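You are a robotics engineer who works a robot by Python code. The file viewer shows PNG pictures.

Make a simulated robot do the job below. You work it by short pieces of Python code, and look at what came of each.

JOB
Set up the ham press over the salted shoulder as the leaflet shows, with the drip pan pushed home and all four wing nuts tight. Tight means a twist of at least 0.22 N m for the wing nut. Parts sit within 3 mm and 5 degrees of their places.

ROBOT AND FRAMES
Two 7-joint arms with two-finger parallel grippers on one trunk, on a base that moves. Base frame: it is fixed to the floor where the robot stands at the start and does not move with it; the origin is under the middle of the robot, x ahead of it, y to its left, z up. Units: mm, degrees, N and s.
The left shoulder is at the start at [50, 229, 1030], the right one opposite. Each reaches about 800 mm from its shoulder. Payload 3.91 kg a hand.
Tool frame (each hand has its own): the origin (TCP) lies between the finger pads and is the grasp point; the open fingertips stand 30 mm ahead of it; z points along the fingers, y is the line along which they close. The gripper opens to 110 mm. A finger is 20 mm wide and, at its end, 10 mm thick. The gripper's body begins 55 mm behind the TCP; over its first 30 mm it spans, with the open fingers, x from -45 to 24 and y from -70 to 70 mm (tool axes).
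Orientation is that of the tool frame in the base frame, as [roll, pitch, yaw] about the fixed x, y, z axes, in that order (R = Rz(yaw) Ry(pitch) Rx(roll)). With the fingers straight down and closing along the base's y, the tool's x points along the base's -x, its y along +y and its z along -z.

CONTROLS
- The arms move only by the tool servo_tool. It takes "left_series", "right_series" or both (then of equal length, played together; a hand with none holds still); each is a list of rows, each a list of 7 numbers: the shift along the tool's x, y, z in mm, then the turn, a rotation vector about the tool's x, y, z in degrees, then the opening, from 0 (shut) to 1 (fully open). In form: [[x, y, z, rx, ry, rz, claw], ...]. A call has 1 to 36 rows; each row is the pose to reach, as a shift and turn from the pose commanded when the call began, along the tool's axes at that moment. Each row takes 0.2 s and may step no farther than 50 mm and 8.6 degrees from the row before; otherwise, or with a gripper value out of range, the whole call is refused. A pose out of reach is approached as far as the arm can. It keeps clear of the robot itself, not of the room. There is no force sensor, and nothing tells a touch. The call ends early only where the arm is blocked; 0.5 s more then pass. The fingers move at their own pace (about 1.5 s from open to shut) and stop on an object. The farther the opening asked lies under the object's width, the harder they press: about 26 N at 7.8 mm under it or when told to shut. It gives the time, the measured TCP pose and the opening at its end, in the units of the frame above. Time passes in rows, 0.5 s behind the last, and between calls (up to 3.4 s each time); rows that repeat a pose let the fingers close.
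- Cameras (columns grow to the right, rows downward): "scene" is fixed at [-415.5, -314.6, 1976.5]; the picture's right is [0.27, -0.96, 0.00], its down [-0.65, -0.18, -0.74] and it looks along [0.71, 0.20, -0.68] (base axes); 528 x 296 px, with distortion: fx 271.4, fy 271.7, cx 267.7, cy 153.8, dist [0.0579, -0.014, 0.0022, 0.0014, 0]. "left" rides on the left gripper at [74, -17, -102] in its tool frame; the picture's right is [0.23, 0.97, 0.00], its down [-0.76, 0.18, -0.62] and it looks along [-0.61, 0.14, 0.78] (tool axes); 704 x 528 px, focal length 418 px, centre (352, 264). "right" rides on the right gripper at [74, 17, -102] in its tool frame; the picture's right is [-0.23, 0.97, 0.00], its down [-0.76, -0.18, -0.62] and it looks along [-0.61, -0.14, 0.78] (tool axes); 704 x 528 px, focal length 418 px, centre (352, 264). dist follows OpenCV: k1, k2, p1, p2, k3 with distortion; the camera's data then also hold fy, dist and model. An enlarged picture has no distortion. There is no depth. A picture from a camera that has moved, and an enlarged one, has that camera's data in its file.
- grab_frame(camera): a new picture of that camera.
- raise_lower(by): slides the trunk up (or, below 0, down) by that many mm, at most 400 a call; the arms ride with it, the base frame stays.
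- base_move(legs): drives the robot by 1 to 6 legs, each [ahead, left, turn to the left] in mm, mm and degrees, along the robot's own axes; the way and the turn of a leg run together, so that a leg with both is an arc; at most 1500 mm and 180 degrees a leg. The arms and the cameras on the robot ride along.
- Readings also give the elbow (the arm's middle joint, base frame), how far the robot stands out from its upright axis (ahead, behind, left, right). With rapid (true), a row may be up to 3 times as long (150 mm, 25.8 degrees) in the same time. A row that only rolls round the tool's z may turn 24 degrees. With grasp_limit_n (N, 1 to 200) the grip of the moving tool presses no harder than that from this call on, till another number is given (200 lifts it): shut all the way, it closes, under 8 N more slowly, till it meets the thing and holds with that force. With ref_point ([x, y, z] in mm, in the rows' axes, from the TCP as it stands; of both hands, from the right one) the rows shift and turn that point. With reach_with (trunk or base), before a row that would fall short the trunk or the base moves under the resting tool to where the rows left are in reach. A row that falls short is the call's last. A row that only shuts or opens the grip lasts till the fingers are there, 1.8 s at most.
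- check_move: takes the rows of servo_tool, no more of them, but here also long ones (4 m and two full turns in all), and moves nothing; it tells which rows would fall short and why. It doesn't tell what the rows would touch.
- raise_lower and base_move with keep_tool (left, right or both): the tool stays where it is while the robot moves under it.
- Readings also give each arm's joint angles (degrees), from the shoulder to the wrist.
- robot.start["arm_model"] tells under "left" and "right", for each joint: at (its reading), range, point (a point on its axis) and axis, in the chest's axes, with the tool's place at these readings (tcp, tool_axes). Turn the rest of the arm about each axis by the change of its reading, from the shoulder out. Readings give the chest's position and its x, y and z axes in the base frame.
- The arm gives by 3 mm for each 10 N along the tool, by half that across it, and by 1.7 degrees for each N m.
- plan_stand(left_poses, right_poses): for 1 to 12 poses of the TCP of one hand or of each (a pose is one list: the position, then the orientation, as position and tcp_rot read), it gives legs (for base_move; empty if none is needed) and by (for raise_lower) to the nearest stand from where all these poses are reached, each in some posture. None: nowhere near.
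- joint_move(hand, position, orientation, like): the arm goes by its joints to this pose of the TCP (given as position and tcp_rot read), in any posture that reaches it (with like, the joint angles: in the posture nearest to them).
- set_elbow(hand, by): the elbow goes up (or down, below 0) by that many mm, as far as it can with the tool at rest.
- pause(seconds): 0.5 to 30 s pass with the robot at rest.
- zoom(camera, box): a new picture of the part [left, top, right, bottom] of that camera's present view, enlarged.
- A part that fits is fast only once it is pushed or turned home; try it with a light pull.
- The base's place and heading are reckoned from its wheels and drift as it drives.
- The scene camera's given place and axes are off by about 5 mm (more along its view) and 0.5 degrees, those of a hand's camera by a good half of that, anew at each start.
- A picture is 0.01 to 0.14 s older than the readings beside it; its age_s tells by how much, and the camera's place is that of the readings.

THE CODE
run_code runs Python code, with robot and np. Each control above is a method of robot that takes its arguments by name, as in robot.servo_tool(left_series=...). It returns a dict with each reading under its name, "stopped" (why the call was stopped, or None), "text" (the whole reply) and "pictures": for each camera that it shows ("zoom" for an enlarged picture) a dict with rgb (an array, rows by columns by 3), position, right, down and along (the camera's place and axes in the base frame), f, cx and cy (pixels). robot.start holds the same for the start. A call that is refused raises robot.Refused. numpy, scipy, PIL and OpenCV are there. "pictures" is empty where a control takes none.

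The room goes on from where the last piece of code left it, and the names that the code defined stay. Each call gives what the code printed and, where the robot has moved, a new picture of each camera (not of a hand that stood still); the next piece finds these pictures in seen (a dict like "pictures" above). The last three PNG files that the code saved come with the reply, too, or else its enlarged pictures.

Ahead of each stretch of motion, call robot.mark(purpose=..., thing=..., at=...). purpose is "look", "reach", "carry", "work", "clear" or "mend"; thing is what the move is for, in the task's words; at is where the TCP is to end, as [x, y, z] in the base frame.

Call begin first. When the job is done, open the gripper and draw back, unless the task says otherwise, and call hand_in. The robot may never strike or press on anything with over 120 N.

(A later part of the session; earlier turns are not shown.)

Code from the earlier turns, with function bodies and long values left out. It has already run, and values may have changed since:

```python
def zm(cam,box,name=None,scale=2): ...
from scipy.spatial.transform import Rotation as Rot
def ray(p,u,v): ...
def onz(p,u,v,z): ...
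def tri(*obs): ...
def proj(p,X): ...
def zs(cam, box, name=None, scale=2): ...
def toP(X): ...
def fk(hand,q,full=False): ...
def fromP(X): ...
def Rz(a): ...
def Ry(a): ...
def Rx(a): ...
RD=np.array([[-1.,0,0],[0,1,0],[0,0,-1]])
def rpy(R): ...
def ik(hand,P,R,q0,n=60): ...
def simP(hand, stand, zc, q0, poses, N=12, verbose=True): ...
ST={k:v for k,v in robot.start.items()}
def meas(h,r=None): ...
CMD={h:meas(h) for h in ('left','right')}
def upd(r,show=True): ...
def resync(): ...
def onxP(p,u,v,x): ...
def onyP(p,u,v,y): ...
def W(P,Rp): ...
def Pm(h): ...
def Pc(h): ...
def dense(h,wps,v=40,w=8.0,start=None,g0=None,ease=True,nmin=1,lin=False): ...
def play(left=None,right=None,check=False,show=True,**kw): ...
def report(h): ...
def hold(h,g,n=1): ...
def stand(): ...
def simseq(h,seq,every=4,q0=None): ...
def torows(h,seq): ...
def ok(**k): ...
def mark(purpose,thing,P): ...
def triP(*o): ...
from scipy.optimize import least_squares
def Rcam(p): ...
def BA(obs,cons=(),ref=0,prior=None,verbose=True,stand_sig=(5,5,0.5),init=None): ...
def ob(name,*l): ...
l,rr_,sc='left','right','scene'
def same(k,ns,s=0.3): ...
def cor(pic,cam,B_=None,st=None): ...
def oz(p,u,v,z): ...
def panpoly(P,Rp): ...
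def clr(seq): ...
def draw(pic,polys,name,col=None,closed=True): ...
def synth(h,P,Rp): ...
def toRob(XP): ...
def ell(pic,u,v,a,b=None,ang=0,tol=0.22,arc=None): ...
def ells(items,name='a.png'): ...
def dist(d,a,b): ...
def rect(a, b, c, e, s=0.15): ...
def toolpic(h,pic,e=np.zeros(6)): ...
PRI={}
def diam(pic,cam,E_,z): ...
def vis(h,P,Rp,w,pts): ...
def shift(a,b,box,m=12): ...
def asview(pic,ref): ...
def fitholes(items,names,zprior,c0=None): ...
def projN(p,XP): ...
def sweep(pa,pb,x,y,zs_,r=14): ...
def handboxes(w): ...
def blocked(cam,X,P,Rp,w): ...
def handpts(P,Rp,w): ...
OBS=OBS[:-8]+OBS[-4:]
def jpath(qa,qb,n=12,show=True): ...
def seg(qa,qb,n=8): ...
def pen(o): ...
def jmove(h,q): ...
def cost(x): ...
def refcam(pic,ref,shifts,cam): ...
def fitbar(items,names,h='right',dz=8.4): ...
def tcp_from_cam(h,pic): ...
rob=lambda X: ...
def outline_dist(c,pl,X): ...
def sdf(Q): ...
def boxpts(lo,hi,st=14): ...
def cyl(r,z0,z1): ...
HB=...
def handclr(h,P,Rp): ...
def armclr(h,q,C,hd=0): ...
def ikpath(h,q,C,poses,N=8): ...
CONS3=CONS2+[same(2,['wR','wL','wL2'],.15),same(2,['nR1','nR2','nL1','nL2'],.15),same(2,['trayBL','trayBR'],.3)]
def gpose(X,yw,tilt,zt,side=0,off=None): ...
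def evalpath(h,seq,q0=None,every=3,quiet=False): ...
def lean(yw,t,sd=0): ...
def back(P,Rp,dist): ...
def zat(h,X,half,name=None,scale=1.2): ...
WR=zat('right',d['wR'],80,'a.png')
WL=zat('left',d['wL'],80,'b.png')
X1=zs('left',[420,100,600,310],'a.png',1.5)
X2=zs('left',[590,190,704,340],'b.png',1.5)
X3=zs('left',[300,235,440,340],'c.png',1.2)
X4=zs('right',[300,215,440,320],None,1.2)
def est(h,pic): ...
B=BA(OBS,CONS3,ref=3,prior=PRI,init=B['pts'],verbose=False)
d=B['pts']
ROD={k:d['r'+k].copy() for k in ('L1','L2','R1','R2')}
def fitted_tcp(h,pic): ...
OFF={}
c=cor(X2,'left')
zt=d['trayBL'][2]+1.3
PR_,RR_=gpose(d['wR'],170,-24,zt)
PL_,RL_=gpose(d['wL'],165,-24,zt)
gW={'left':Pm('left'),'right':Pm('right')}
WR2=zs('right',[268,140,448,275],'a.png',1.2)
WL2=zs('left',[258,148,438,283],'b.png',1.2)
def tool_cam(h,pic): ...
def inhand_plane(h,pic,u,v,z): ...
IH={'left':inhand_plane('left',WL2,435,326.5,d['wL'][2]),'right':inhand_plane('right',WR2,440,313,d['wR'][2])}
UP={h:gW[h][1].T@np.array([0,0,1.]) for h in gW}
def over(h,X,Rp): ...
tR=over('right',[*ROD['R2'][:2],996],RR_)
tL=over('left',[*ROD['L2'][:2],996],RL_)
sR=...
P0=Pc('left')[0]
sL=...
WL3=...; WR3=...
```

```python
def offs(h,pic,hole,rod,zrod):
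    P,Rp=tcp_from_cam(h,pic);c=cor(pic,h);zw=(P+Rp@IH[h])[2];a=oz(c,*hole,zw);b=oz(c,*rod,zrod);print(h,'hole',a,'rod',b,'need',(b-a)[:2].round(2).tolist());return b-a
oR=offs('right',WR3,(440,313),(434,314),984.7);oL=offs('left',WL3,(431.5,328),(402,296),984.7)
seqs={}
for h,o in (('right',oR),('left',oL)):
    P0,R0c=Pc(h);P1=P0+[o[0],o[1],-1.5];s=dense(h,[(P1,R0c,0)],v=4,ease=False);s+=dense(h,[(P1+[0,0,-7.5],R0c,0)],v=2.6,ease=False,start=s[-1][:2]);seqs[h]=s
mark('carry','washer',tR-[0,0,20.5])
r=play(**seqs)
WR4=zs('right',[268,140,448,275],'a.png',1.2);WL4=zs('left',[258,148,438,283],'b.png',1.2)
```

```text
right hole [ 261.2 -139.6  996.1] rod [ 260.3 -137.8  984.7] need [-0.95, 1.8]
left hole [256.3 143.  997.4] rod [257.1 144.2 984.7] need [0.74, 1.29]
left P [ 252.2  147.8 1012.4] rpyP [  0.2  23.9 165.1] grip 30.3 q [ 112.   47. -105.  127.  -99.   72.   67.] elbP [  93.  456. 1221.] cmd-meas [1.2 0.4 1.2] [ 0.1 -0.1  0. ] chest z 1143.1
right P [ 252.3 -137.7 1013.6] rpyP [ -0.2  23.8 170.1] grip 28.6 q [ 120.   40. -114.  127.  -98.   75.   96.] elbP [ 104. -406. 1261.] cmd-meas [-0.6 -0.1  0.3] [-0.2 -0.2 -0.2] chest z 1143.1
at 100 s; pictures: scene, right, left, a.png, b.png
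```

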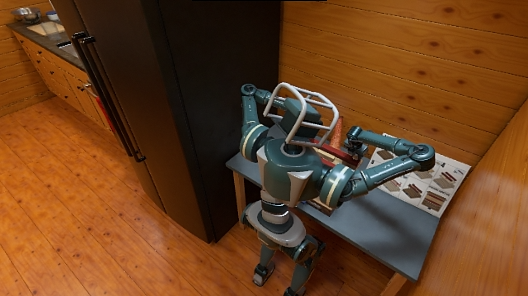

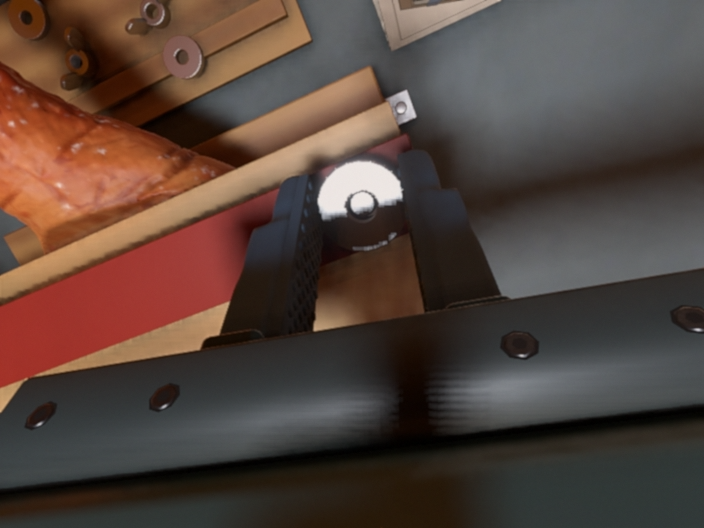

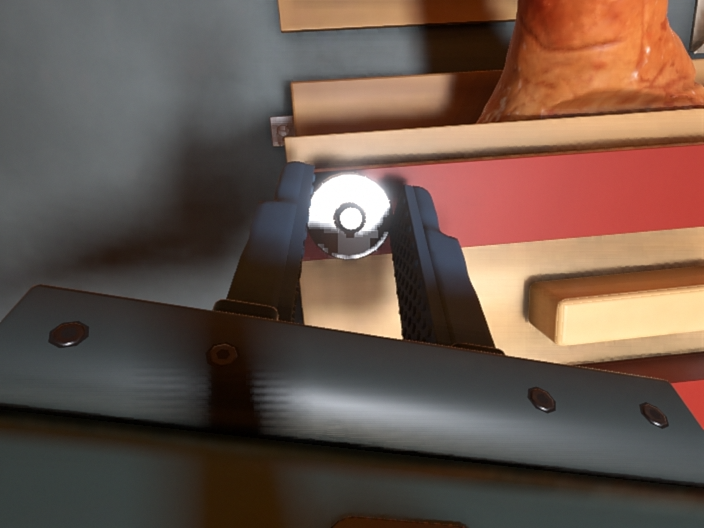

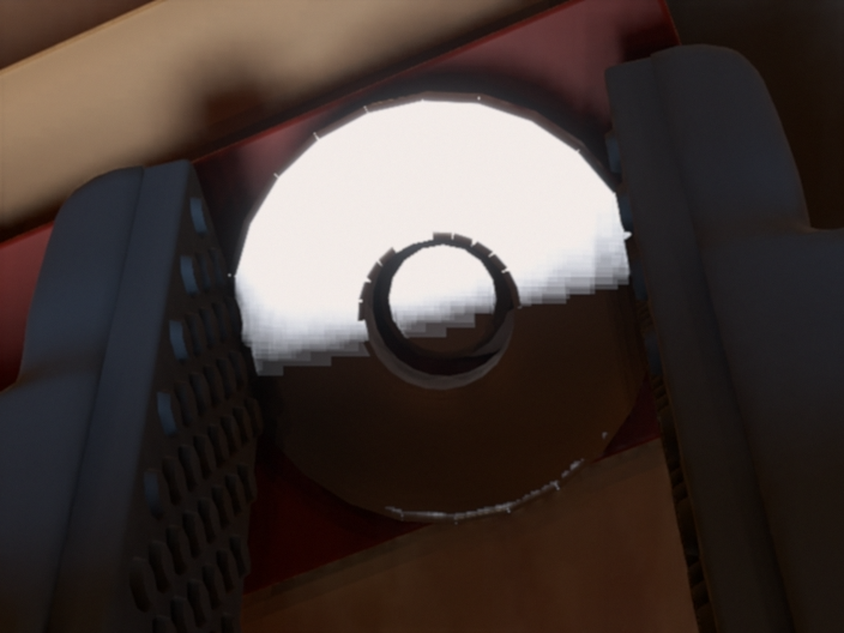

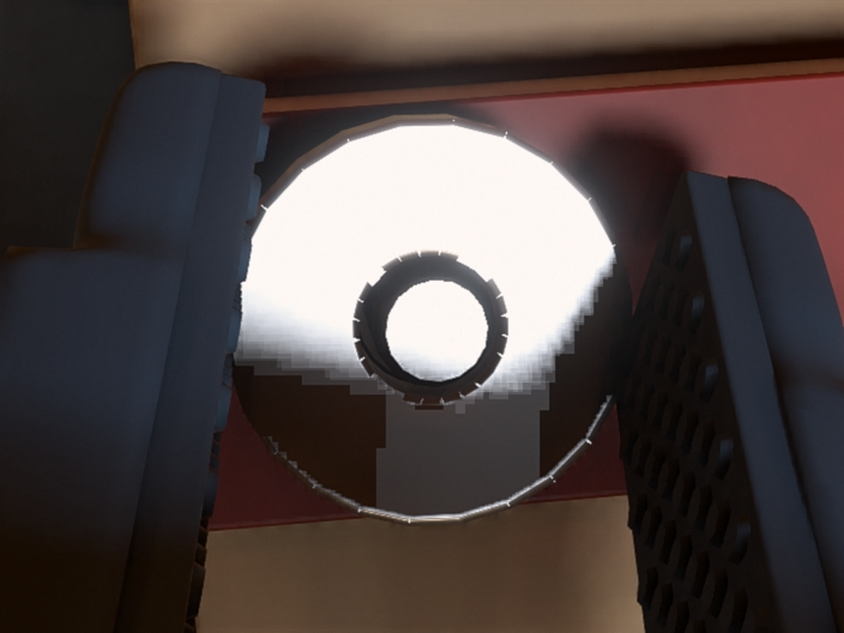

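```python
Y1=zs('right',[90,0,250,120],'a.png',1.3);Y2=zs('right',[0,0,130,100],'b.png',1.3)
PR_,RR_=gpose(d['wS'],124,18,776.3);PL_,RL_=gpose(d['wL2'],-52,35,767.9)
P0,R0c=Pc('right');s0R=dense('right',[(P0+[0,0,-11],R0c,0)],v=4,ease=False);s0R+=[(s0R[-1][0],s0R[-1][1],0.36)]
P1,R1c=Pc('left');s0L=dense('left',[(P1+[0,0,-10.5],R1c,0)],v=4,ease=False);s0L+=[(s0L[-1][0],s0L[-1][1],0.36)]
hR=PR_+[0,-14,36];hL=PL_+[-20,26,30]
sR=dense('right',[(P0+[2,0,18],R0c,0.36),([335,-105,1030],lean(150,-8),0.36),([392,-72,945],lean(130,10),0.36),([404,-58,880],RR_,0.35),(hR,RR_,0.35)],v=26,w=7,start=s0R[-1][:2],g0=.36)
sL=dense('left',[(P1+[2,0,18],R1c,0.36),([320,200,1040],lean(215,-8),0.36),([385,225,985],lean(262,12),0.36),([425,195,900],lean(298,30),0.36),(hL,RL_,0.36)],v=30,w=7.8,start=s0L[-1][:2],g0=.36)
evalpath('right',s0R+sR+dense('right',[(PR_,RR_,.4)],v=15,start=sR[-1][:2]));evalpath('left',s0L+sL+dense('left',[(PL_,RL_,.4)],v=15,start=sL[-1][:2]))
```

```text
2 [ 252. -138. 1003.] [ 119.   40. -115.  127. -100.   75.   97.] err 0/0 elb [ 106. -406. 1257.] hand 60 arm 147
5 [ 254. -138. 1032.] [ 122.   41. -112.  125.  -94.   77.   94.] err 0/0 elb [  98. -406. 1269.] hand 87 arm 178
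8 [ 314. -115. 1031.] [ 117.   31. -110.  101.  -81.   80.   92.] err 0/0 elb [ 135. -360. 1261.] hand 91 arm 188
11 [ 366.  -89. 1003.] [ 108.   22. -109.   78.  -71.   81.   91.] err 0/0 elb [ 168. -315. 1228.] hand 79 arm 146
14 [394. -70. 938.] [  97.   16. -108.   61.  -65.   79.   91.] err 0/0 elb [ 187. -285. 1174.] hand 20 arm 94
17 [404. -54. 867.] [  87.   11. -107.   48.  -62.   75.   88.] err 0/0 elb [ 192. -260. 1122.] hand -1 arm 47
20 [405. -41. 838.] [  84.    8. -107.   43.  -62.   73.   86.] err 0/0 elb [ 192. -241. 1103.] hand 9 arm 46
23 [405. -30. 808.] [  80.    4. -107.   37.  -63.   72.   84.] err 0/0 elb [ 189. -219. 1083.] hand 21 arm 21
right 24 rows; min hand -1 arm 21 maxerr 0.0/0.0 elbow |y| 406
2 [ 253.  148. 1003.] [ 111.   47. -106.  128. -101.   71.   68.] err 0/0 elb [  94.  454. 1219.] hand 62 arm 63
5 [ 257.  149. 1033.] [ 114.   47. -104.  125.  -95.   74.   68.] err 0/0 elb [  92.  451. 1233.] hand 90 arm 66
8 [ 282.  169. 1038.] [ 115.   43. -104.  115.  -88.   81.   80.] err 0/0 elb [ 102.  438. 1239.] hand 96 arm 79
11 [ 315.  197. 1040.] [ 114.   40. -106.  101.  -81.   86.   90.] err 0/0 elb [ 112.  426. 1238.] hand 102 arm 91
14 [ 345.  213. 1029.] [ 110.   40. -106.   89.  -75.   86.  100.] err 0/0 elb [ 121.  422. 1225.] hand 110 arm 95
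17 [375. 224. 998.] [ 105.   39. -106.   78.  -70.   82.  111.] err 0/0 elb [ 129.  419. 1202.] hand 108 arm 98
20 [400. 220. 959.] [  99.   40. -105.   75.  -67.   71.  124.] err 0/0 elb [ 130.  425. 1175.] hand 87 arm 92
23 [422. 198. 907.] [  91.   41. -106.   76.  -68.   52.  142.] err 0/0 elb [ 130.  428. 1144.] hand 70 arm 89
26 [448. 144. 847.] [  85.   32. -108.   70.  -72.   37.  154.] err 0/0 elb [ 154.  388. 1112.] hand 50 arm 81
29 [459. 117. 824.] [  82.   27. -109.   65.  -73.   33.  158.] err 0/0 elb [ 165.  362. 1098.] hand 42 arm 58
32 [474.  97. 801.] [  78.   20. -107.   55.  -71.   34.  153.] err 0/0 elb [ 173.  329. 1075.] hand 26 arm 43
33 [476.  95. 798.] [  77.   20. -106.   54.  -71.   34.  152.] err 0/0 elb [ 174.  325. 1073.] hand 25 arm 41
left 34 rows; min hand 25 arm 41 maxerr 0.0/0.0 elbow |y| 454
at 100 s; pictures: a.png, b.png
```

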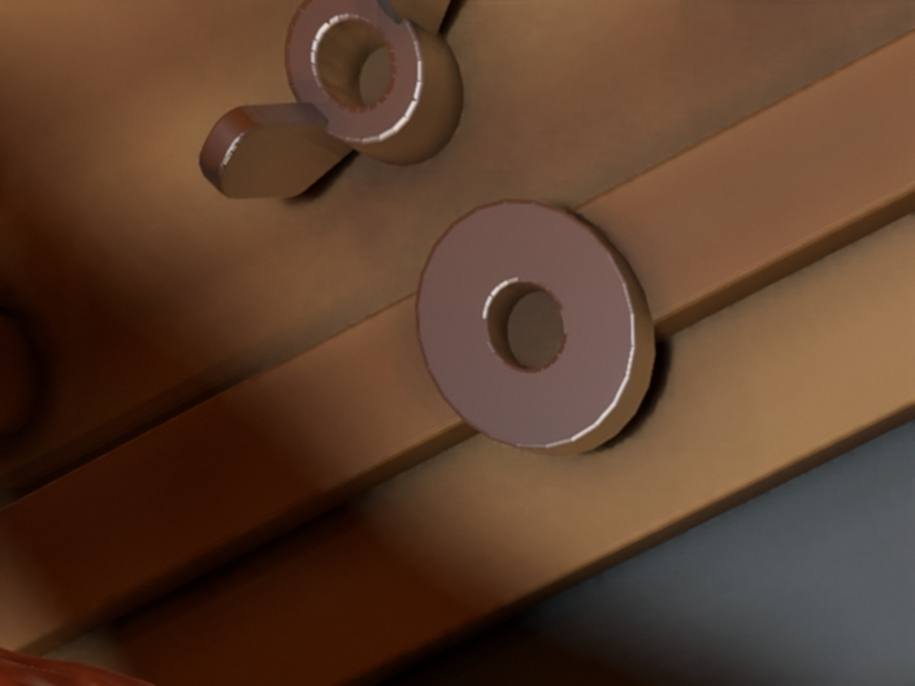

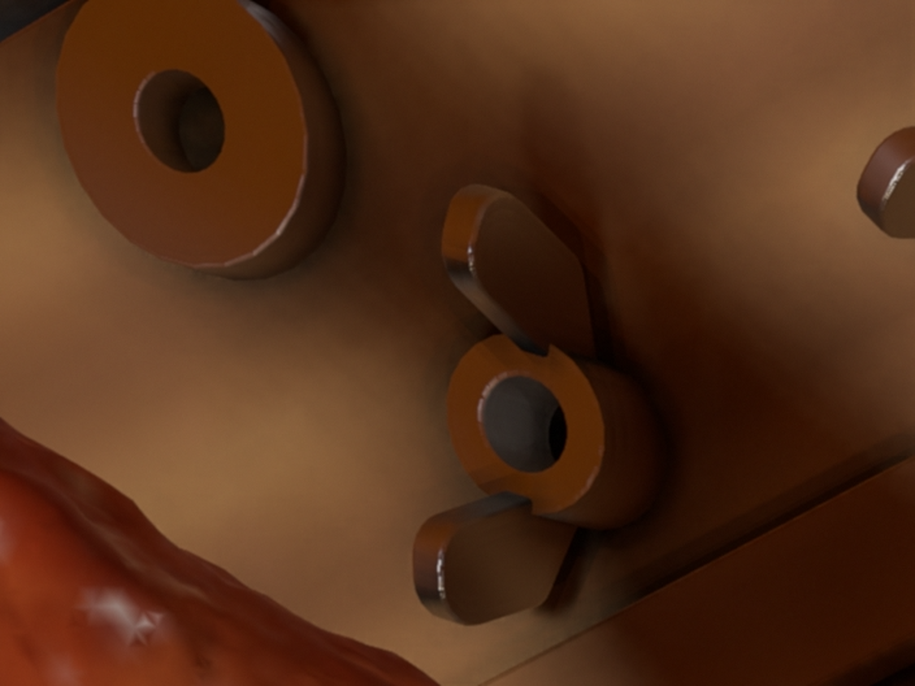

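```python
ob('wS',(Y1,rr_,3,525.5,325.5,2));ob('nR2',(Y1,rr_,3,353,62,2));ob('wL2',(Y2,rr_,3,180,120,2.5));ob('nL2',(Y2,rr_,3,522,421,2.5))
ob('rR2',(WR4,rr_,3,442,299,2));ob('rL2',(WL4,l,3,437,330,2))
B=BA(OBS,CONS3,ref=3,prior=PRI,init=B['pts'],verbose=False);d=B['pts']
for k in ('rL1','rL2','rR1','rR2','wS','wL2','nR1','nR2','nL1','nL2','trayBL'): print(k,d[k])
ROD={k:d['r'+k].copy() for k in ('L1','L2','R1','R2')}
print({k:v.round(2).tolist() for k,v in B['C'].items()})
from scipy.optimize import minimize
def optpath(h,A,Bp,mids,want=22,tail=0):
    """A,Bp,mids: [x,y,z,yaw,tilt,side]; optimises mids for clearance and smoothness"""
    A=np.array(A,float);Bp=np.array(Bp,float);M0=np.array(mids,float);sc_=np.array([1,1,1,2.5,3,3])
    def poses(x):
        Wp=np.r_[[A],x.reshape(-1,6),[Bp]];return Wp,np.concatenate([np.linspace(Wp[i],Wp[i+1],4,endpoint=False) for i in range(len(Wp)-1)])
    def rs(x):
        Wp,D=poses(x);pen_=[]
        for p in D:
            c=np.sort(sdf(p[:3]+HB[h][::2]@lean(*p[3:]).T))[:3];pen_.append(np.log1p(np.exp((want-c)/2)).mean()*2)
        return np.r_[np.array(pen_)*2.5,(np.diff(Wp,2,axis=0)*sc_).ravel()*0.12,((x.reshape(-1,6)-M0)*np.array([.03,.03,.15,.05,.05,.3])).ravel()]
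    s=least_squares(rs,M0.ravel(),diff_step=None,max_nfev=25,x_scale=5.0);return s.x.reshape(-1,6)
PR_,RR_=gpose(d['wS'],124,18,d['wS'][2]-5.8);print(PR_)
MR=optpath('right',[*(P0+[2,0,20]),170,-24,0],[*PR_,124,18,0],[[335,-105,1030,150,-8,0],[392,-72,960,135,5,0],[404,-58,895,128,12,0],[404,-42,845,124,18,0]])
print(MR.round())
```

```text
rL1 [141.4 143.7 984.8]
rL2 [257.2 144.6 984.7]
rR1 [ 143.4 -140.2  984.8]
rR2 [ 259.3 -139.3  984.8]
wS [402.6 -26.2 782. ]
wL2 [483.8  85.3 774. ]
nR1 [441.  -83.8 779. ]
nR2 [442.6 -18.  778.9]
nL1 [427.6 137.6 779. ]
nL2 [435.9  59.9 779. ]
trayBL [503.3 175.  766.8]
{'left': [-0.41, 0.03, -1.24, -0.23, -0.1, 0.29], 'right': [-2.44, 2.77, 5.07, 0.08, 0.12, 0.03], 'scene': [-2.17, 1.28, -1.5, -0.35, -0.01, -0.08]}
[404.6 -29.1 807.8]
[[ 314. -115. 1007.  162.  -14.   -1.]
 [ 366.  -93.  959.  154.   -5.   -1.]
 [ 402.  -72.  902.  146.    3.   -2.]
 [ 413.  -50.  850.  136.   11.   -2.]]
at 100 s; pictures: none, as the robot has not moved
```

```python
def wp(m,g): return (np.array(m[:3],float),lean(*m[3:]),g)
MR[0,2]=1018
hR=[411,-44,838,132,13,0]
sR=dense('right',[(P0+[2,0,16],R0c,0.36)]+[wp(m,0.36) for m in MR[:3]]+[wp(hR,0.35)],v=26,w=7,start=s0R[-1][:2],g0=.36)
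evalpath('right',s0R+sR+dense('right',[(PR_,RR_,.35)],v=12,start=sR[-1][:2]),every=2)
if ok(left=s0L+sL,right=s0R+sR):
    mark('carry','washer',P0+[0,0,-11])
    r=play(left=s0L,right=s0R,show=False)
    _=zs('right',[268,140,448,275],'c.png',1.0)
    mark('reach','washer',PR_)
    r=play(left=sL,right=sR)
    WR=zat('right',d['wS'],110,'a.png');WL=zat('left',d['wL2'],110,'b.png')
```

```text
1 [ 252. -138. 1007.] [ 120.   40. -114.  127.  -99.   75.   96.] err 0/0 elb [ 104. -406. 1259.] hand 63 arm 151
3 [ 252. -138. 1003.] [ 119.   40. -115.  127. -100.   75.   97.] err 0/0 elb [ 106. -406. 1257.] hand 60 arm 147
5 [ 258. -137. 1029.] [ 122.   40. -112.  124.  -93.   77.   93.] err 0/0 elb [ 101. -404. 1268.] hand 87 arm 178
7 [ 306. -118. 1021.] [ 117.   32. -112.  107.  -86.   77.   89.] err 0/0 elb [ 130. -369. 1260.] hand 77 arm 175
9 [ 344. -103.  991.] [ 111.   26. -112.   92.  -81.   77.   85.] err 0/0 elb [ 156. -337. 1237.] hand 61 arm 158
11 [373. -90. 951.] [ 104.   20. -112.   78.  -78.   77.   82.] err 0/0 elb [ 176. -306. 1206.] hand 50 arm 133
13 [400. -75. 909.] [  96.   13. -111.   61.  -73.   78.   78.] err 0/0 elb [ 190. -268. 1168.] hand 25 arm 101
15 [409. -55. 863.] [  88.    8. -109.   47.  -69.   77.   79.] err 0/0 elb [ 194. -241. 1126.] hand 21 arm 69
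17 [411. -44. 838.] [  84.    5. -108.   41.  -66.   75.   80.] err 0/0 elb [ 193. -227. 1105.] hand 20 arm 47
19 [408. -38. 826.] [  82.    5. -107.   39.  -65.   74.   81.] err 0/0 elb [ 191. -224. 1096.] hand 20 arm 37
21 [405. -30. 811.] [  80.    4. -106.   37.  -64.   73.   83.] err 0/0 elb [ 189. -220. 1083.] hand 21 arm 22
22 [405. -29. 808.] [  80.    4. -106.   37.  -64.   73.   84.] err 0/0 elb [ 189. -220. 1081.] hand 21 arm 20
right 23 rows; min hand 20 arm 20 maxerr 0.0/0.0 elbow |y| 407
29 rows: every row is in reach
left P [455.2 117.4 826.3] rpyP [ -0.3 -35.1 -51.9] grip 39.4 q [  82.   27. -110.   67.  -74.   32.  158.] elbP [ 163.  365. 1100.] cmd-meas [1.  3.3 1.9] [ 0.2 -0.1  0.1] chest z 1146.0
right P [410.7 -42.7 836.6] rpyP [  0. -13. 132.] grip 39.6 q [  83.    5. -107.   40.  -68.   76.   80.] elbP [ 192. -226. 1099.] cmd-meas [ 0.3 -1.3  1.4] [ 0. -0.  0.] chest z 1146.0
at 106 s; pictures: scene, right, left, c.png, a.png, b.png
```

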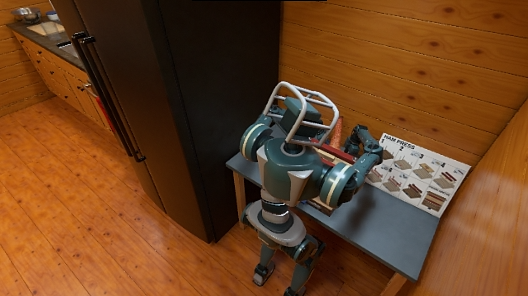

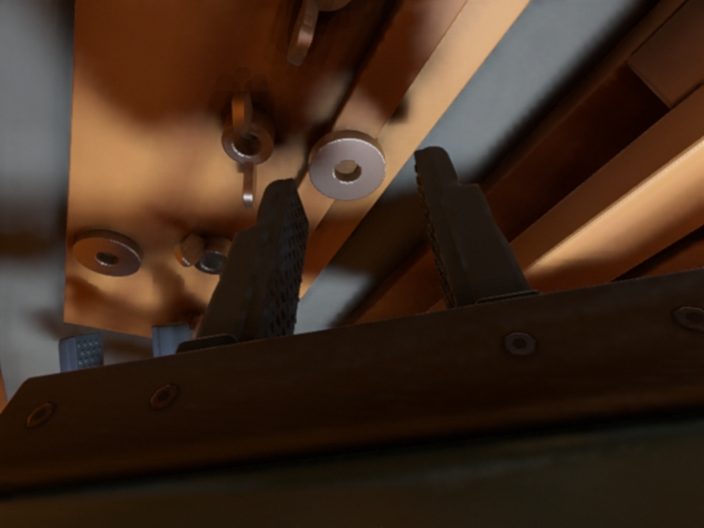

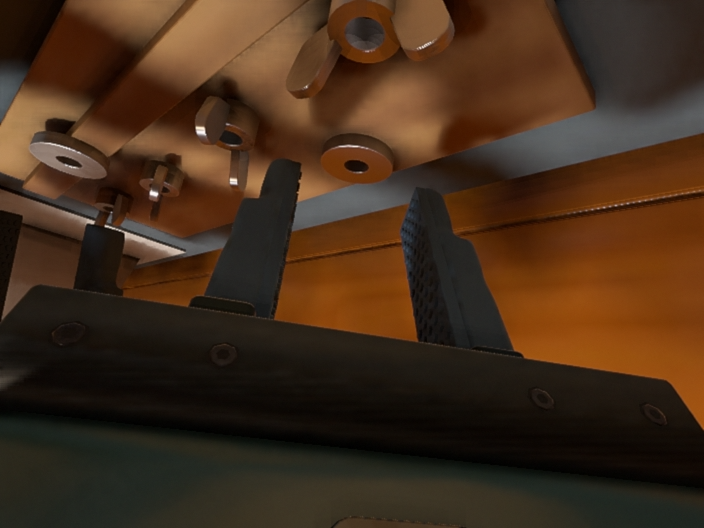

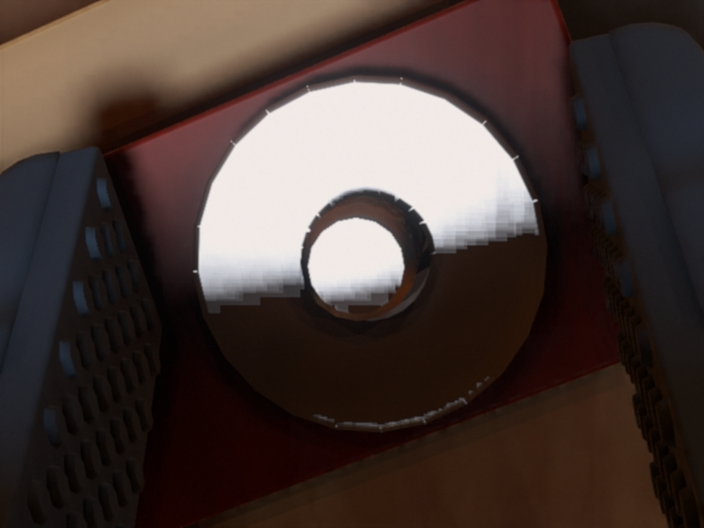

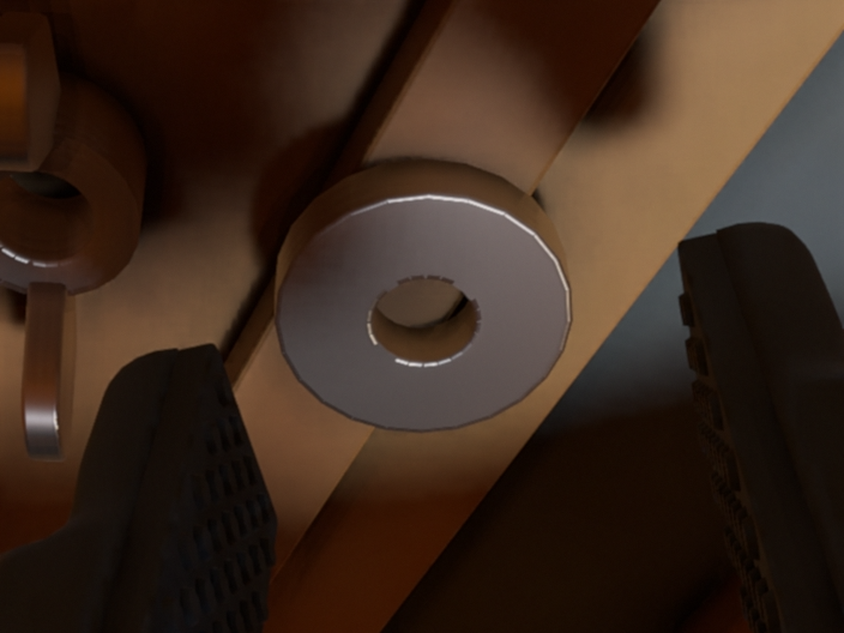

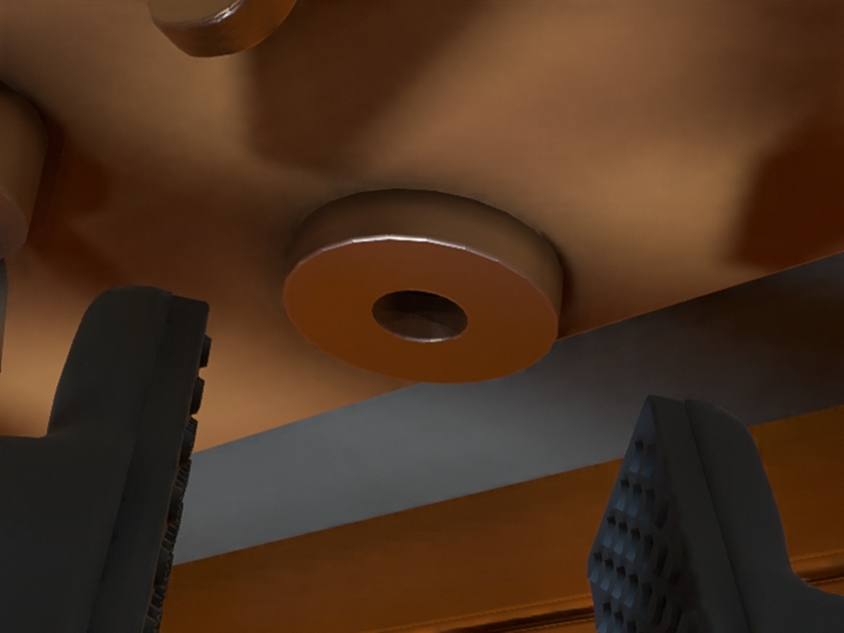

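```python
Z1=zs('left',[180,80,300,200],None,1.3);Z2=zs('left',[270,0,470,110],None,1.3);Z3=zs('right',[190,80,310,215],None,1.3)
ob('wS',(WR,rr_,3,424,320,2));ob('wL2',(WL,l,3,420,316,2))
ob('nR2',(seen['right'],rr_,3,245,145,1));ob('wL2',(seen['right'],rr_,3,107,259,1));ob('wS',(seen['left'],l,3,68,161,1));ob('nL1',(seen['left'],l,3,365,33,1));ob('nL2',(seen['left'],l,3,231,137,1.5))
B=BA(OBS,CONS3,ref=3,prior=PRI,init=B['pts'],verbose=False);d=B['pts']
for k in ('wS','wL2','nL1','nL2','nR2','trayBL'): print(k,d[k])
for h,pic in (('left',WL),('right',WR)):
    Pf=fitted_tcp(h,pic)[0];OFF[h]=Pc(h)[0]-(0.65*Pf+0.35*Pm(h)[0]);print(h,Pf,Pm(h)[0],OFF[h])
PR_,RR_=gpose(d['wS'],125,17,d['wS'][2]-6.0);PL_,RL_=gpose(d['wL2'],-52,35,d['wL2'][2]-6.0,off=7)
sR=dense('right',[(PR_+OFF['right']+[1,-2,11],RR_,0.35),(PR_+OFF['right'],RR_,0.35)],v=11);sL=dense('left',[(PL_+OFF['left']+[-4,5,11],RL_,0.36),(PL_+OFF['left'],RL_,0.36)],v=13)
mark('reach','washer',PR_)
r=play(left=sL,right=sR);print(PL_,PR_)
WR1=zs('right',[268,140,448,275],'a.png',1.2);WL1=zs('left',[258,148,438,283],'b.png',1.2)
print(est('left',WL1)[0],est('right',WR1)[0])
```

```text
wS [402.6 -26.1 781.4]
wL2 [483.9  85.6 773.6]
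nL1 [427.7 137.9 778.5]
nL2 [436.   60.2 778.5]
nR2 [442.8 -17.7 778.4]
trayBL [503.4 175.2 766.4]
left [455.7 117.8 826. ] [455.2 117.4 826.3] [0.7 3.1 2.1]
right [410.8 -43.2 836.8] [410.7 -42.7 836.6] [ 0.2 -1.   1.3]
left P [476.1  98.  797.3] rpyP [ -0.2 -35.1 -52. ] grip 39.4 q [  77.   20. -106.   53.  -70.   34.  151.] elbP [ 174.  326. 1074.] cmd-meas [ 1.4 -0.3  2.7] [ 0.2 -0.1  0.1] chest z 1146.0
right P [405.8 -28.3 807.4] rpyP [ -0.  -16.9 125.2] grip 39.6 q [  79.    2. -105.   35.  -66.   73.   83.] elbP [ 190. -214. 1082.] cmd-meas [-1.2 -1.2  0.9] [ 0.1  0.1 -0.2] chest z 1146.0
[476.8  94.6 797.9] [404.4 -28.5 807. ]
[476.6  97.1 797.8] [406.1 -28.2 807.4]
at 108 s; pictures: scene, right, left, a.png, b.png
```

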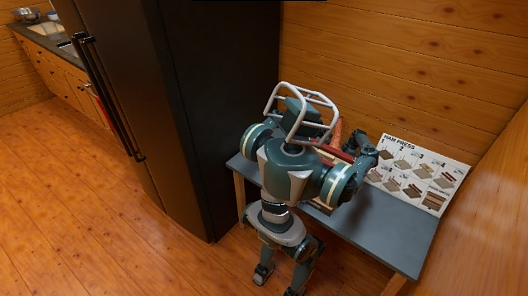

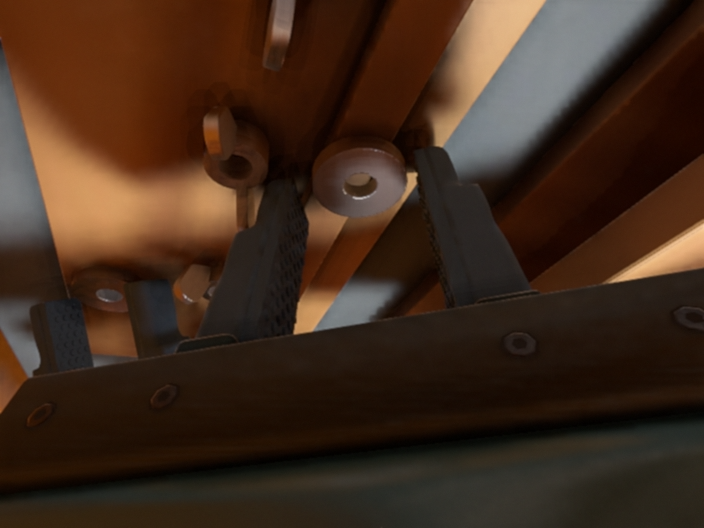

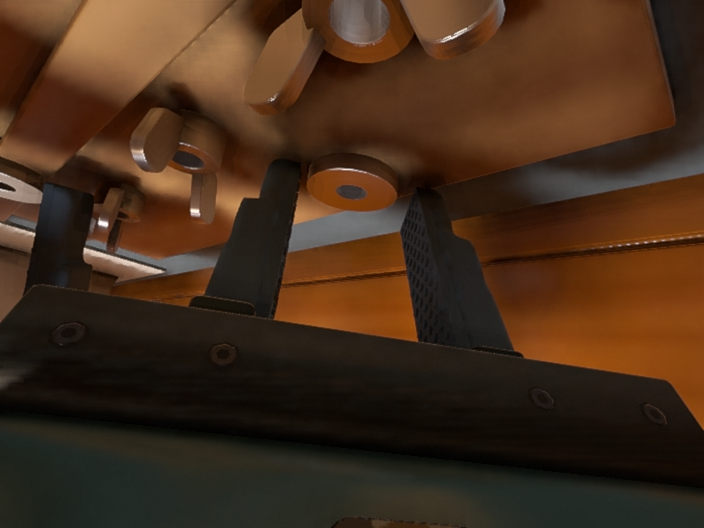

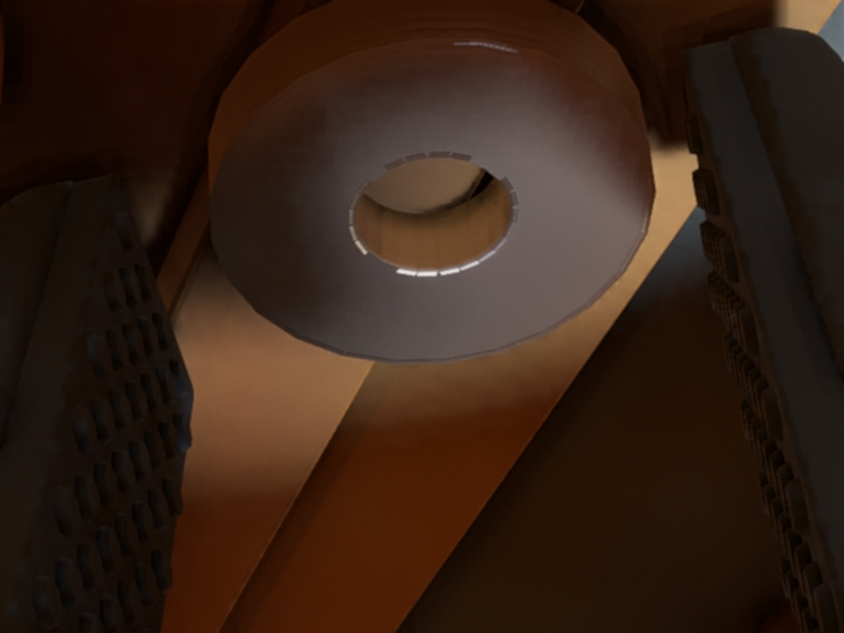

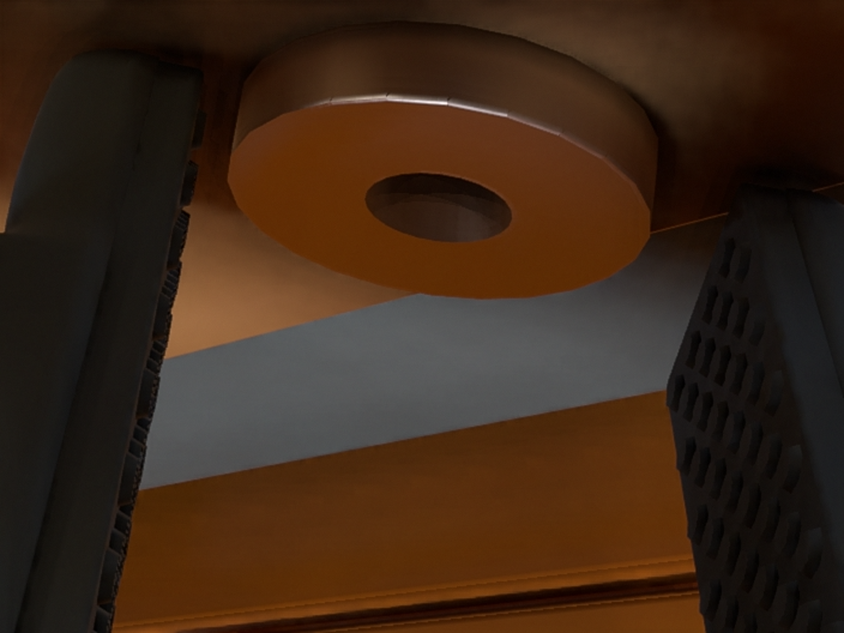

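```python
for h,pic,uv,z in (('left',WL1,(438.5,207),d['wL2'][2]),('right',WR1,(433,213.5),d['wS'][2])):
    X=inhand_plane(h,pic,*uv,z);up=Pm(h)[1].T@np.array([0,0,1.]);print(h,'top centre',X,'bottom centre',X-7*up,'world',Pm(h)[1].T@(d['wL2' if h=='left' else 'wS']-est(h,pic)[0]))
c=cor(WL1,'left');print(np.linalg.norm(oz(c,229,170,d['wL2'][2])-oz(c,652,238,d['wL2'][2])));c=cor(WR1,'right');print(np.linalg.norm(oz(c,211,212,d['wS'][2])-oz(c,655,190,d['wS'][2])))
```

```text
left top centre [ 3.8 -1.7 27.5] bottom centre [ 7.8 -1.6 33.2] world [ 2.8 -1.2 27.6]
right top centre [ 3.7  1.5 26.2] bottom centre [ 5.7  1.5 32.9] world [ 4.   1.6 26. ]
32.05024516593695
31.59267770195797
at 108 s; pictures: none, as the robot has not moved
```

```python
P0,R0c=Pc('left');P1,R1c=Pc('right')
a=fromP(P0+[0.5,-2.7,0]);b=fromP(P1+R1c@[0,1.2,0]+[0,0,-0.3])
r=play(left=[(a,CMD['left'][1],0.36),(a,CMD['left'][1],0.36),(a,CMD['left'][1],0.0)],right=[(b,CMD['right'][1],0.35),(b,CMD['right'][1],0.35),(b,CMD['right'][1],0.0)])
gW={'left':Pm('left'),'right':Pm('right')}
WR2=zs('right',[268,120,448,255],'a.png',1.2);WL2=zs('left',[258,128,438,263],'b.png',1.2)
```

```text
left P [478.4  92.6 798.5] rpyP [ -0.2 -35.1 -51.9] grip 30.4 q [  77.   19. -106.   52.  -70.   34.  151.] elbP [ 171.  323. 1074.] cmd-meas [-0.4  2.3  1.5] [ 0.2 -0.1  0. ] chest z 1146.0
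right P [404.6 -30.3 806.8] rpyP [ -0.  -16.9 125.1] grip 30.4 q [  79.    3. -106.   37.  -66.   73.   83.] elbP [ 187. -216. 1083.] cmd-meas [-0.9  0.1  1.2] [ 0.1  0.1 -0.1] chest z 1146.0
at 109 s; pictures: scene, right, left, a.png, b.png
```

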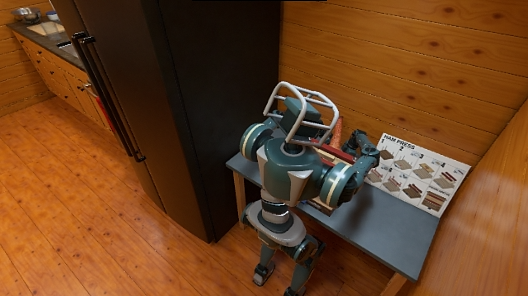

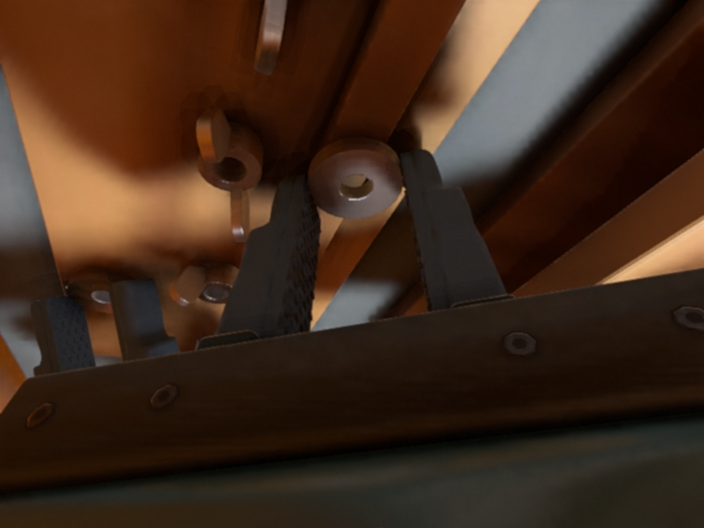

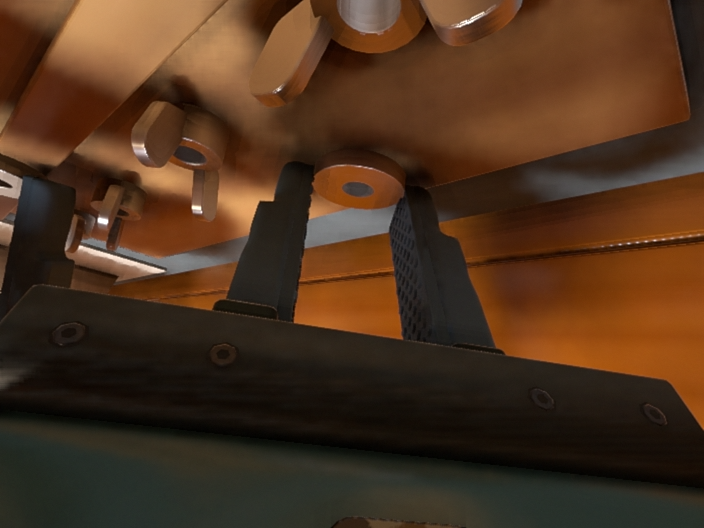

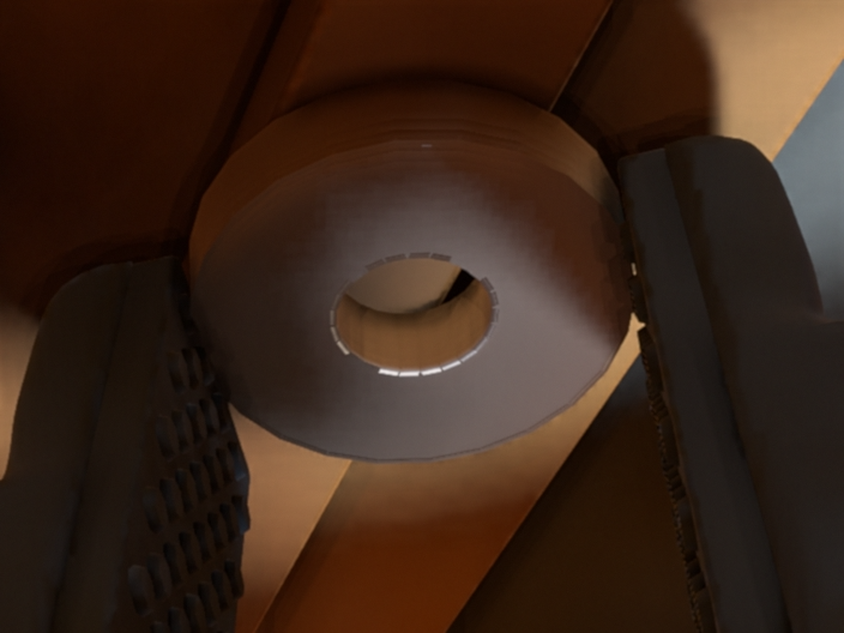

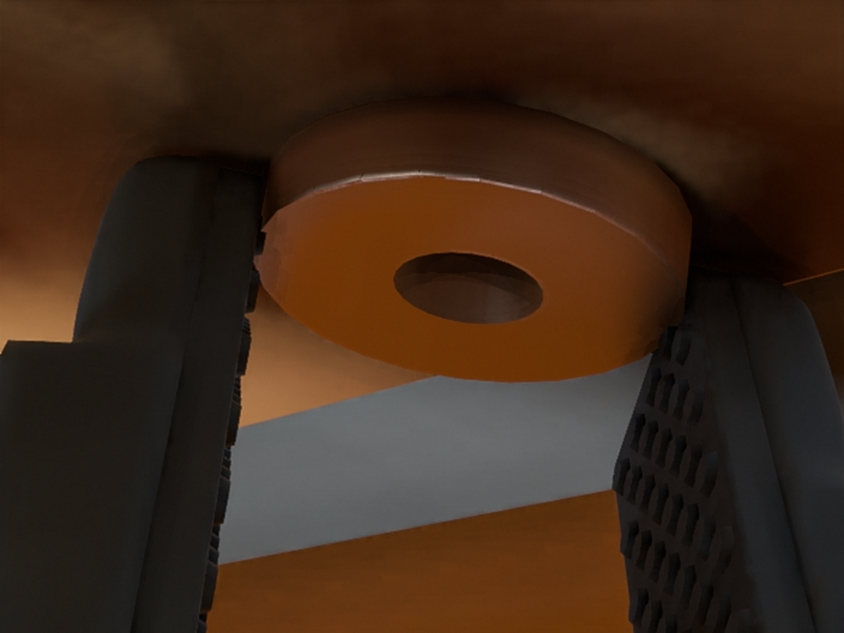

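```python
def circfit(h,pic,pts,up,rad,X0):
    c=tool_cam(h,pic);D=np.array([ray(c,u,v)[1] for u,v in pts]);o=c['position']
    def rs(X):
        t=((X-o)@up)/(D@up);return np.linalg.norm(o+D*t[:,None]-X,axis=1)-rad
    s=least_squares(rs,X0,loss='soft_l1',f_scale=0.1);return s.x,np.std(s.fun)
UP={h:est(h,p)[1].T@np.array([0,0,1.]) for h,p in (('left',WL2),('right',WR2))}
eR=ell(WR2,411,301,222,158,-5,.04);eL=ell(WL2,470,279,222,98,11,.05)
_=ells([(WR2,411,301,222,158,-5,.04),(WL2,470,279,222,98,11,.05),(WL2,468,288,76,34,10,.08)],'a.png')
for h,pic,e,uv,z in (('left',WL2,eL,(468,287),d['wL2'][2]),('right',WR2,eR,(413.5,314),d['wS'][2])):
    X=inhand_plane(h,pic,*uv,z);IH[h]=X;print(h,'plane',X,'size',circfit(h,pic,e[1],UP[h],15.5,X),'kin',est(h,pic)[1].T@(d['wL2' if h=='left' else 'wS']-est(h,pic)[0]))
print(circfit('left',WL2,ell(WL2,468,288,76,34,10,.08)[1],UP['left'],5.5,IH['left']))
print('steep check',circfit('right',WR4,ell(WR4,440,308,213,214,0,.04)[1],RD.T@Ry(-24)@RD@np.array([0,0,-1.]) if False else np.array([0.4035,0,-0.915]),15.5,np.array([-4.6,0.2,26.2])))
```

```text
[413.3 301.1 321.6 448.5] 61
[469.1 278.7 200.2 434.1] 61
[468.6 288.4  68.8 150.5] 87
left plane [ 6.7 -0.1 25. ] size (array([ 8.1, -0.5, 22.1]), np.float64(0.062158571908182796)) kin [ 6.7 -0.1 25.4]
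right plane [ 3.4  0.  26.3] size (array([ 5. ,  0.4, 23. ]), np.float64(0.08282303881637354)) kin [ 3.2 -0.7 26. ]
(array([ 6.7, -0.1, 24.6]), np.float64(0.029405739147016167))
steep check (array([-5.5, -0. , 28.1]), np.float64(0.05263760058127084))
at 109 s; pictures: a.png
```

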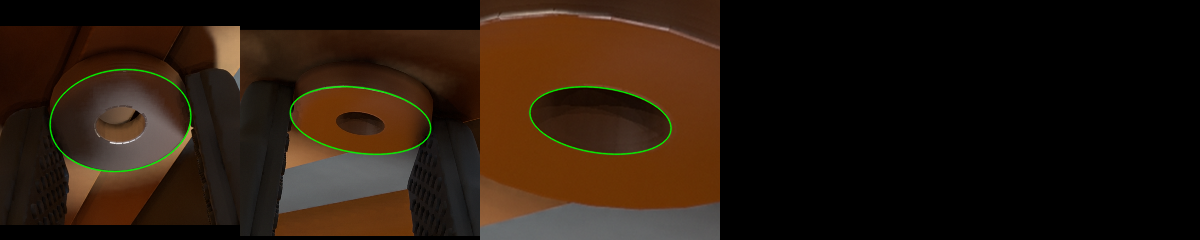

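```python
IH['left']=np.array([6.7,0,25.1]);IH['right']=np.array([3.3,0,26.2])
RtR=lean(128,17);RtL=lean(232,35)
tR=over('right',[*ROD['R1'][:2],1005],RtR);tL=over('left',[*ROD['L1'][:2],1000],RtL)
P1=Pc('right')[0];sR=dense('right',[(P1+[1,-2,11],lean(125,17),0)],v=7,ease=False)
sR+=dense('right',[wp(hR,0),wp(MR[2],0),wp(MR[1],0),wp([314,-115,1028,160,-8,0],0),wp([220,-140,1048,142,8,0],0),(tR+[12,0,8],RtR,0),(tR+[0,-0.7,1],RtR,0)],v=27,w=7,start=sR[-1][:2])
P0=Pc('left')[0];sL=dense('left',[(P0+[-4,5,12],lean(-52,35),0)],v=7,ease=False)
sL+=dense('left',[wp([452,128,835,-54,35,0],0),wp([415,200,910,-70,35,0],0),wp([340,215,1015,-95,35,0],0),wp([230,180,1042,-115,35,0],0),(tL+[12,4,10],RtL,0),(tL+[0.7,1.5,1],RtL,0)],v=28,w=7,start=sL[-1][:2])
evalpath('right',sR);evalpath('left',sL);print(ok(left=sL,right=sR))
```

```text
2 [408. -37. 826.] [  81.    5. -106.   39.  -67.   74.   82.] err 0/0 elb [ 191. -225. 1095.] hand 20 arm 36
5 [405. -66. 886.] [  91.   10. -109.   54.  -72.   78.   78.] err 0/0 elb [ 194. -255. 1146.] hand 23 arm 86
8 [373. -90. 950.] [ 103.   20. -111.   78.  -79.   77.   82.] err 0/0 elb [ 177. -306. 1205.] hand 49 arm 132
11 [ 333. -108. 1012.] [ 112.   28. -109.   94.  -79.   80.   84.] err 0/0 elb [ 150. -348. 1244.] hand 79 arm 176
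14 [ 269. -130. 1042.] [ 116.   37. -107.  105.  -70.   84.   93.] err 0/0 elb [ 119. -392. 1255.] hand 111 arm 193
17 [ 195. -142. 1046.] [ 118.   48. -106.  117.  -60.   82.  109.] err 0/0 elb [  84. -436. 1246.] hand 109 arm 149
20 [ 146. -144. 1032.] [ 118.   55. -107.  128.  -59.   77.  119.] err 0/0 elb [  58. -462. 1232.] hand 97 arm 123
right 21 rows; min hand 20 arm 26 maxerr 0.0/0.0 elbow |y| 462
2 [466. 109. 819.] [  80.   24. -108.   61.  -72.   34.  155.] err 0/0 elb [ 170.  349. 1092.] hand 37 arm 55
5 [436. 163. 864.] [  84.   37. -105.   73.  -68.   41.  143.] err 0/0 elb [ 142.  410. 1115.] hand 61 arm 102
8 [407. 203. 925.] [ 88.  45. -99.  77. -61.  55. 127.] err 0/0 elb [ 115.  447. 1135.] hand 72 arm 70
11 [365. 214. 993.] [ 94.  50. -96.  83. -57.  69. 118.] err 0/0 elb [  97.  465. 1159.] hand 104 arm 52
14 [ 297.  205. 1031.] [ 98.  55. -93.  94. -53.  78. 112.] err 0/0 elb [  76.  482. 1171.] hand 127 arm 35
17 [ 222.  177. 1042.] [ 99.  58. -92. 108. -51.  80. 112.] err 0/0 elb [  63.  491. 1175.] hand 104 arm 26
20 [ 154.  154. 1032.] [ 99.  59. -92. 120. -51.  79. 111.] err 0/0 elb [  61.  493. 1172.] hand 78 arm 24
21 [ 148.  152. 1025.] [ 98.  59. -92. 122. -52.  78. 111.] err 0/0 elb [  59.  495. 1170.] hand 73 arm 22
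left 22 rows; min hand 24 arm 22 maxerr 0.0/0.0 elbow |y| 495
22 rows: every row is in reach
True
at 109 s; pictures: scene
```

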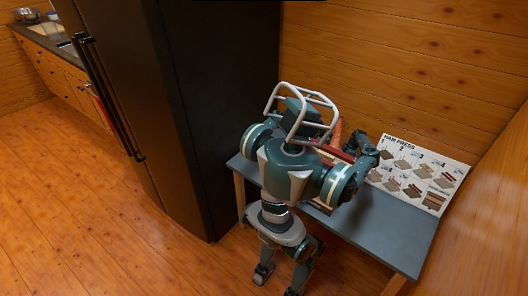

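```python
RtL=lean(205,35);tL=over('left',[*ROD['L1'][:2],1000],RtL)
sL=dense('left',[(P0+[-4,5,12],lean(-52,35),0)],v=7,ease=False)
sL+=dense('left',[wp([452,128,835,-54,35,0],0),wp([408,190,910,-72,35,0],0),wp([335,180,1020,-108,35,0],0),wp([230,155,1044,-138,35,0],0),(tL+[12,1,10],RtL,0),(tL+[0.7,1.5,1],RtL,0)],v=28,w=7,start=sL[-1][:2])
evalpath('left',sL+dense('left',[(tL-[0,0,25],RtL,0)],start=sL[-1][:2]))
if ok(left=sL,right=sR):
    mark('carry','washer',tR)
    r=play(left=sL,right=sR);print(ST['stands out'])
    WR3=zs('right',[258,60,458,260],'a.png',1.4);WL3=zs('left',[258,70,458,270],'b.png',1.4)
    for h,p in (('left',WL3),('right',WR3)):
        P,Rp=est(h,p);print(h,'washer top centre',P+Rp@IH[h],ROD['L1' if h=='left' else 'R1'])
```

```text
2 [467. 109. 819.] [  80.   24. -108.   61.  -72.   34.  155.] err 0/0 elb [ 170.  349. 1092.] hand 37 arm 55
5 [433. 161. 865.] [  84.   37. -104.   73.  -68.   41.  143.] err 0/0 elb [ 141.  411. 1115.] hand 60 arm 101
8 [398. 190. 927.] [ 88.  45. -99.  79. -61.  56. 125.] err 0/0 elb [ 118.  443. 1136.] hand 63 arm 74
11 [359. 184. 997.] [ 94.  45. -95.  80. -55.  74. 112.] err 0/0 elb [ 116.  446. 1160.] hand 95 arm 71
14 [ 304.  173. 1032.] [ 97.  46. -92.  86. -51.  85. 101.] err 0/0 elb [ 114.  447. 1172.] hand 115 arm 70
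17 [ 228.  155. 1044.] [ 98.  46. -91.  98. -49.  91.  95.] err 0/0 elb [ 110.  450. 1176.] hand 93 arm 67
20 [ 157.  149. 1032.] [ 97.  48. -90. 111. -49.  93.  91.] err 0/0 elb [ 106.  455. 1172.] hand 82 arm 62
22 [149. 147. 999.] [ 93.  48. -92. 114. -53.  89.  90.] err 0/0 elb [ 105.  458. 1159.] hand 57 arm 59
left 23 rows; min hand 24 arm 45 maxerr 0.0/0.0 elbow |y| 458
22 rows: every row is in reach
left P [ 147.9  149.2 1024.7] rpyP [   0.2  -35.1 -154.9] grip 30.4 q [ 97.  48. -91. 113. -49.  92.  91.] elbP [ 101.  459. 1167.] cmd-meas [ 2.3 -0.2  0.7] [ 0.2 -0.  -0.2] chest z 1141.1
right P [ 145.3 -145.  1029.3] rpyP [  0.  -17.  128.2] grip 30.6 q [ 119.   55. -108.  128.  -58.   77.  119.] elbP [  57. -462. 1229.] cmd-meas [0.8 0.5 2.7] [ 0.  -0.  -0.2] chest z 1141.1
[472.0, 295.0, 507.0, 537.0]
left washer top centre [140.4 144.6 999.7] [141.4 143.7 984.8]
right washer top centre [ 142.7 -141.6 1003.6] [ 143.4 -140.2  984.8]
at 113 s; pictures: scene, right, left, a.png, b.png
```

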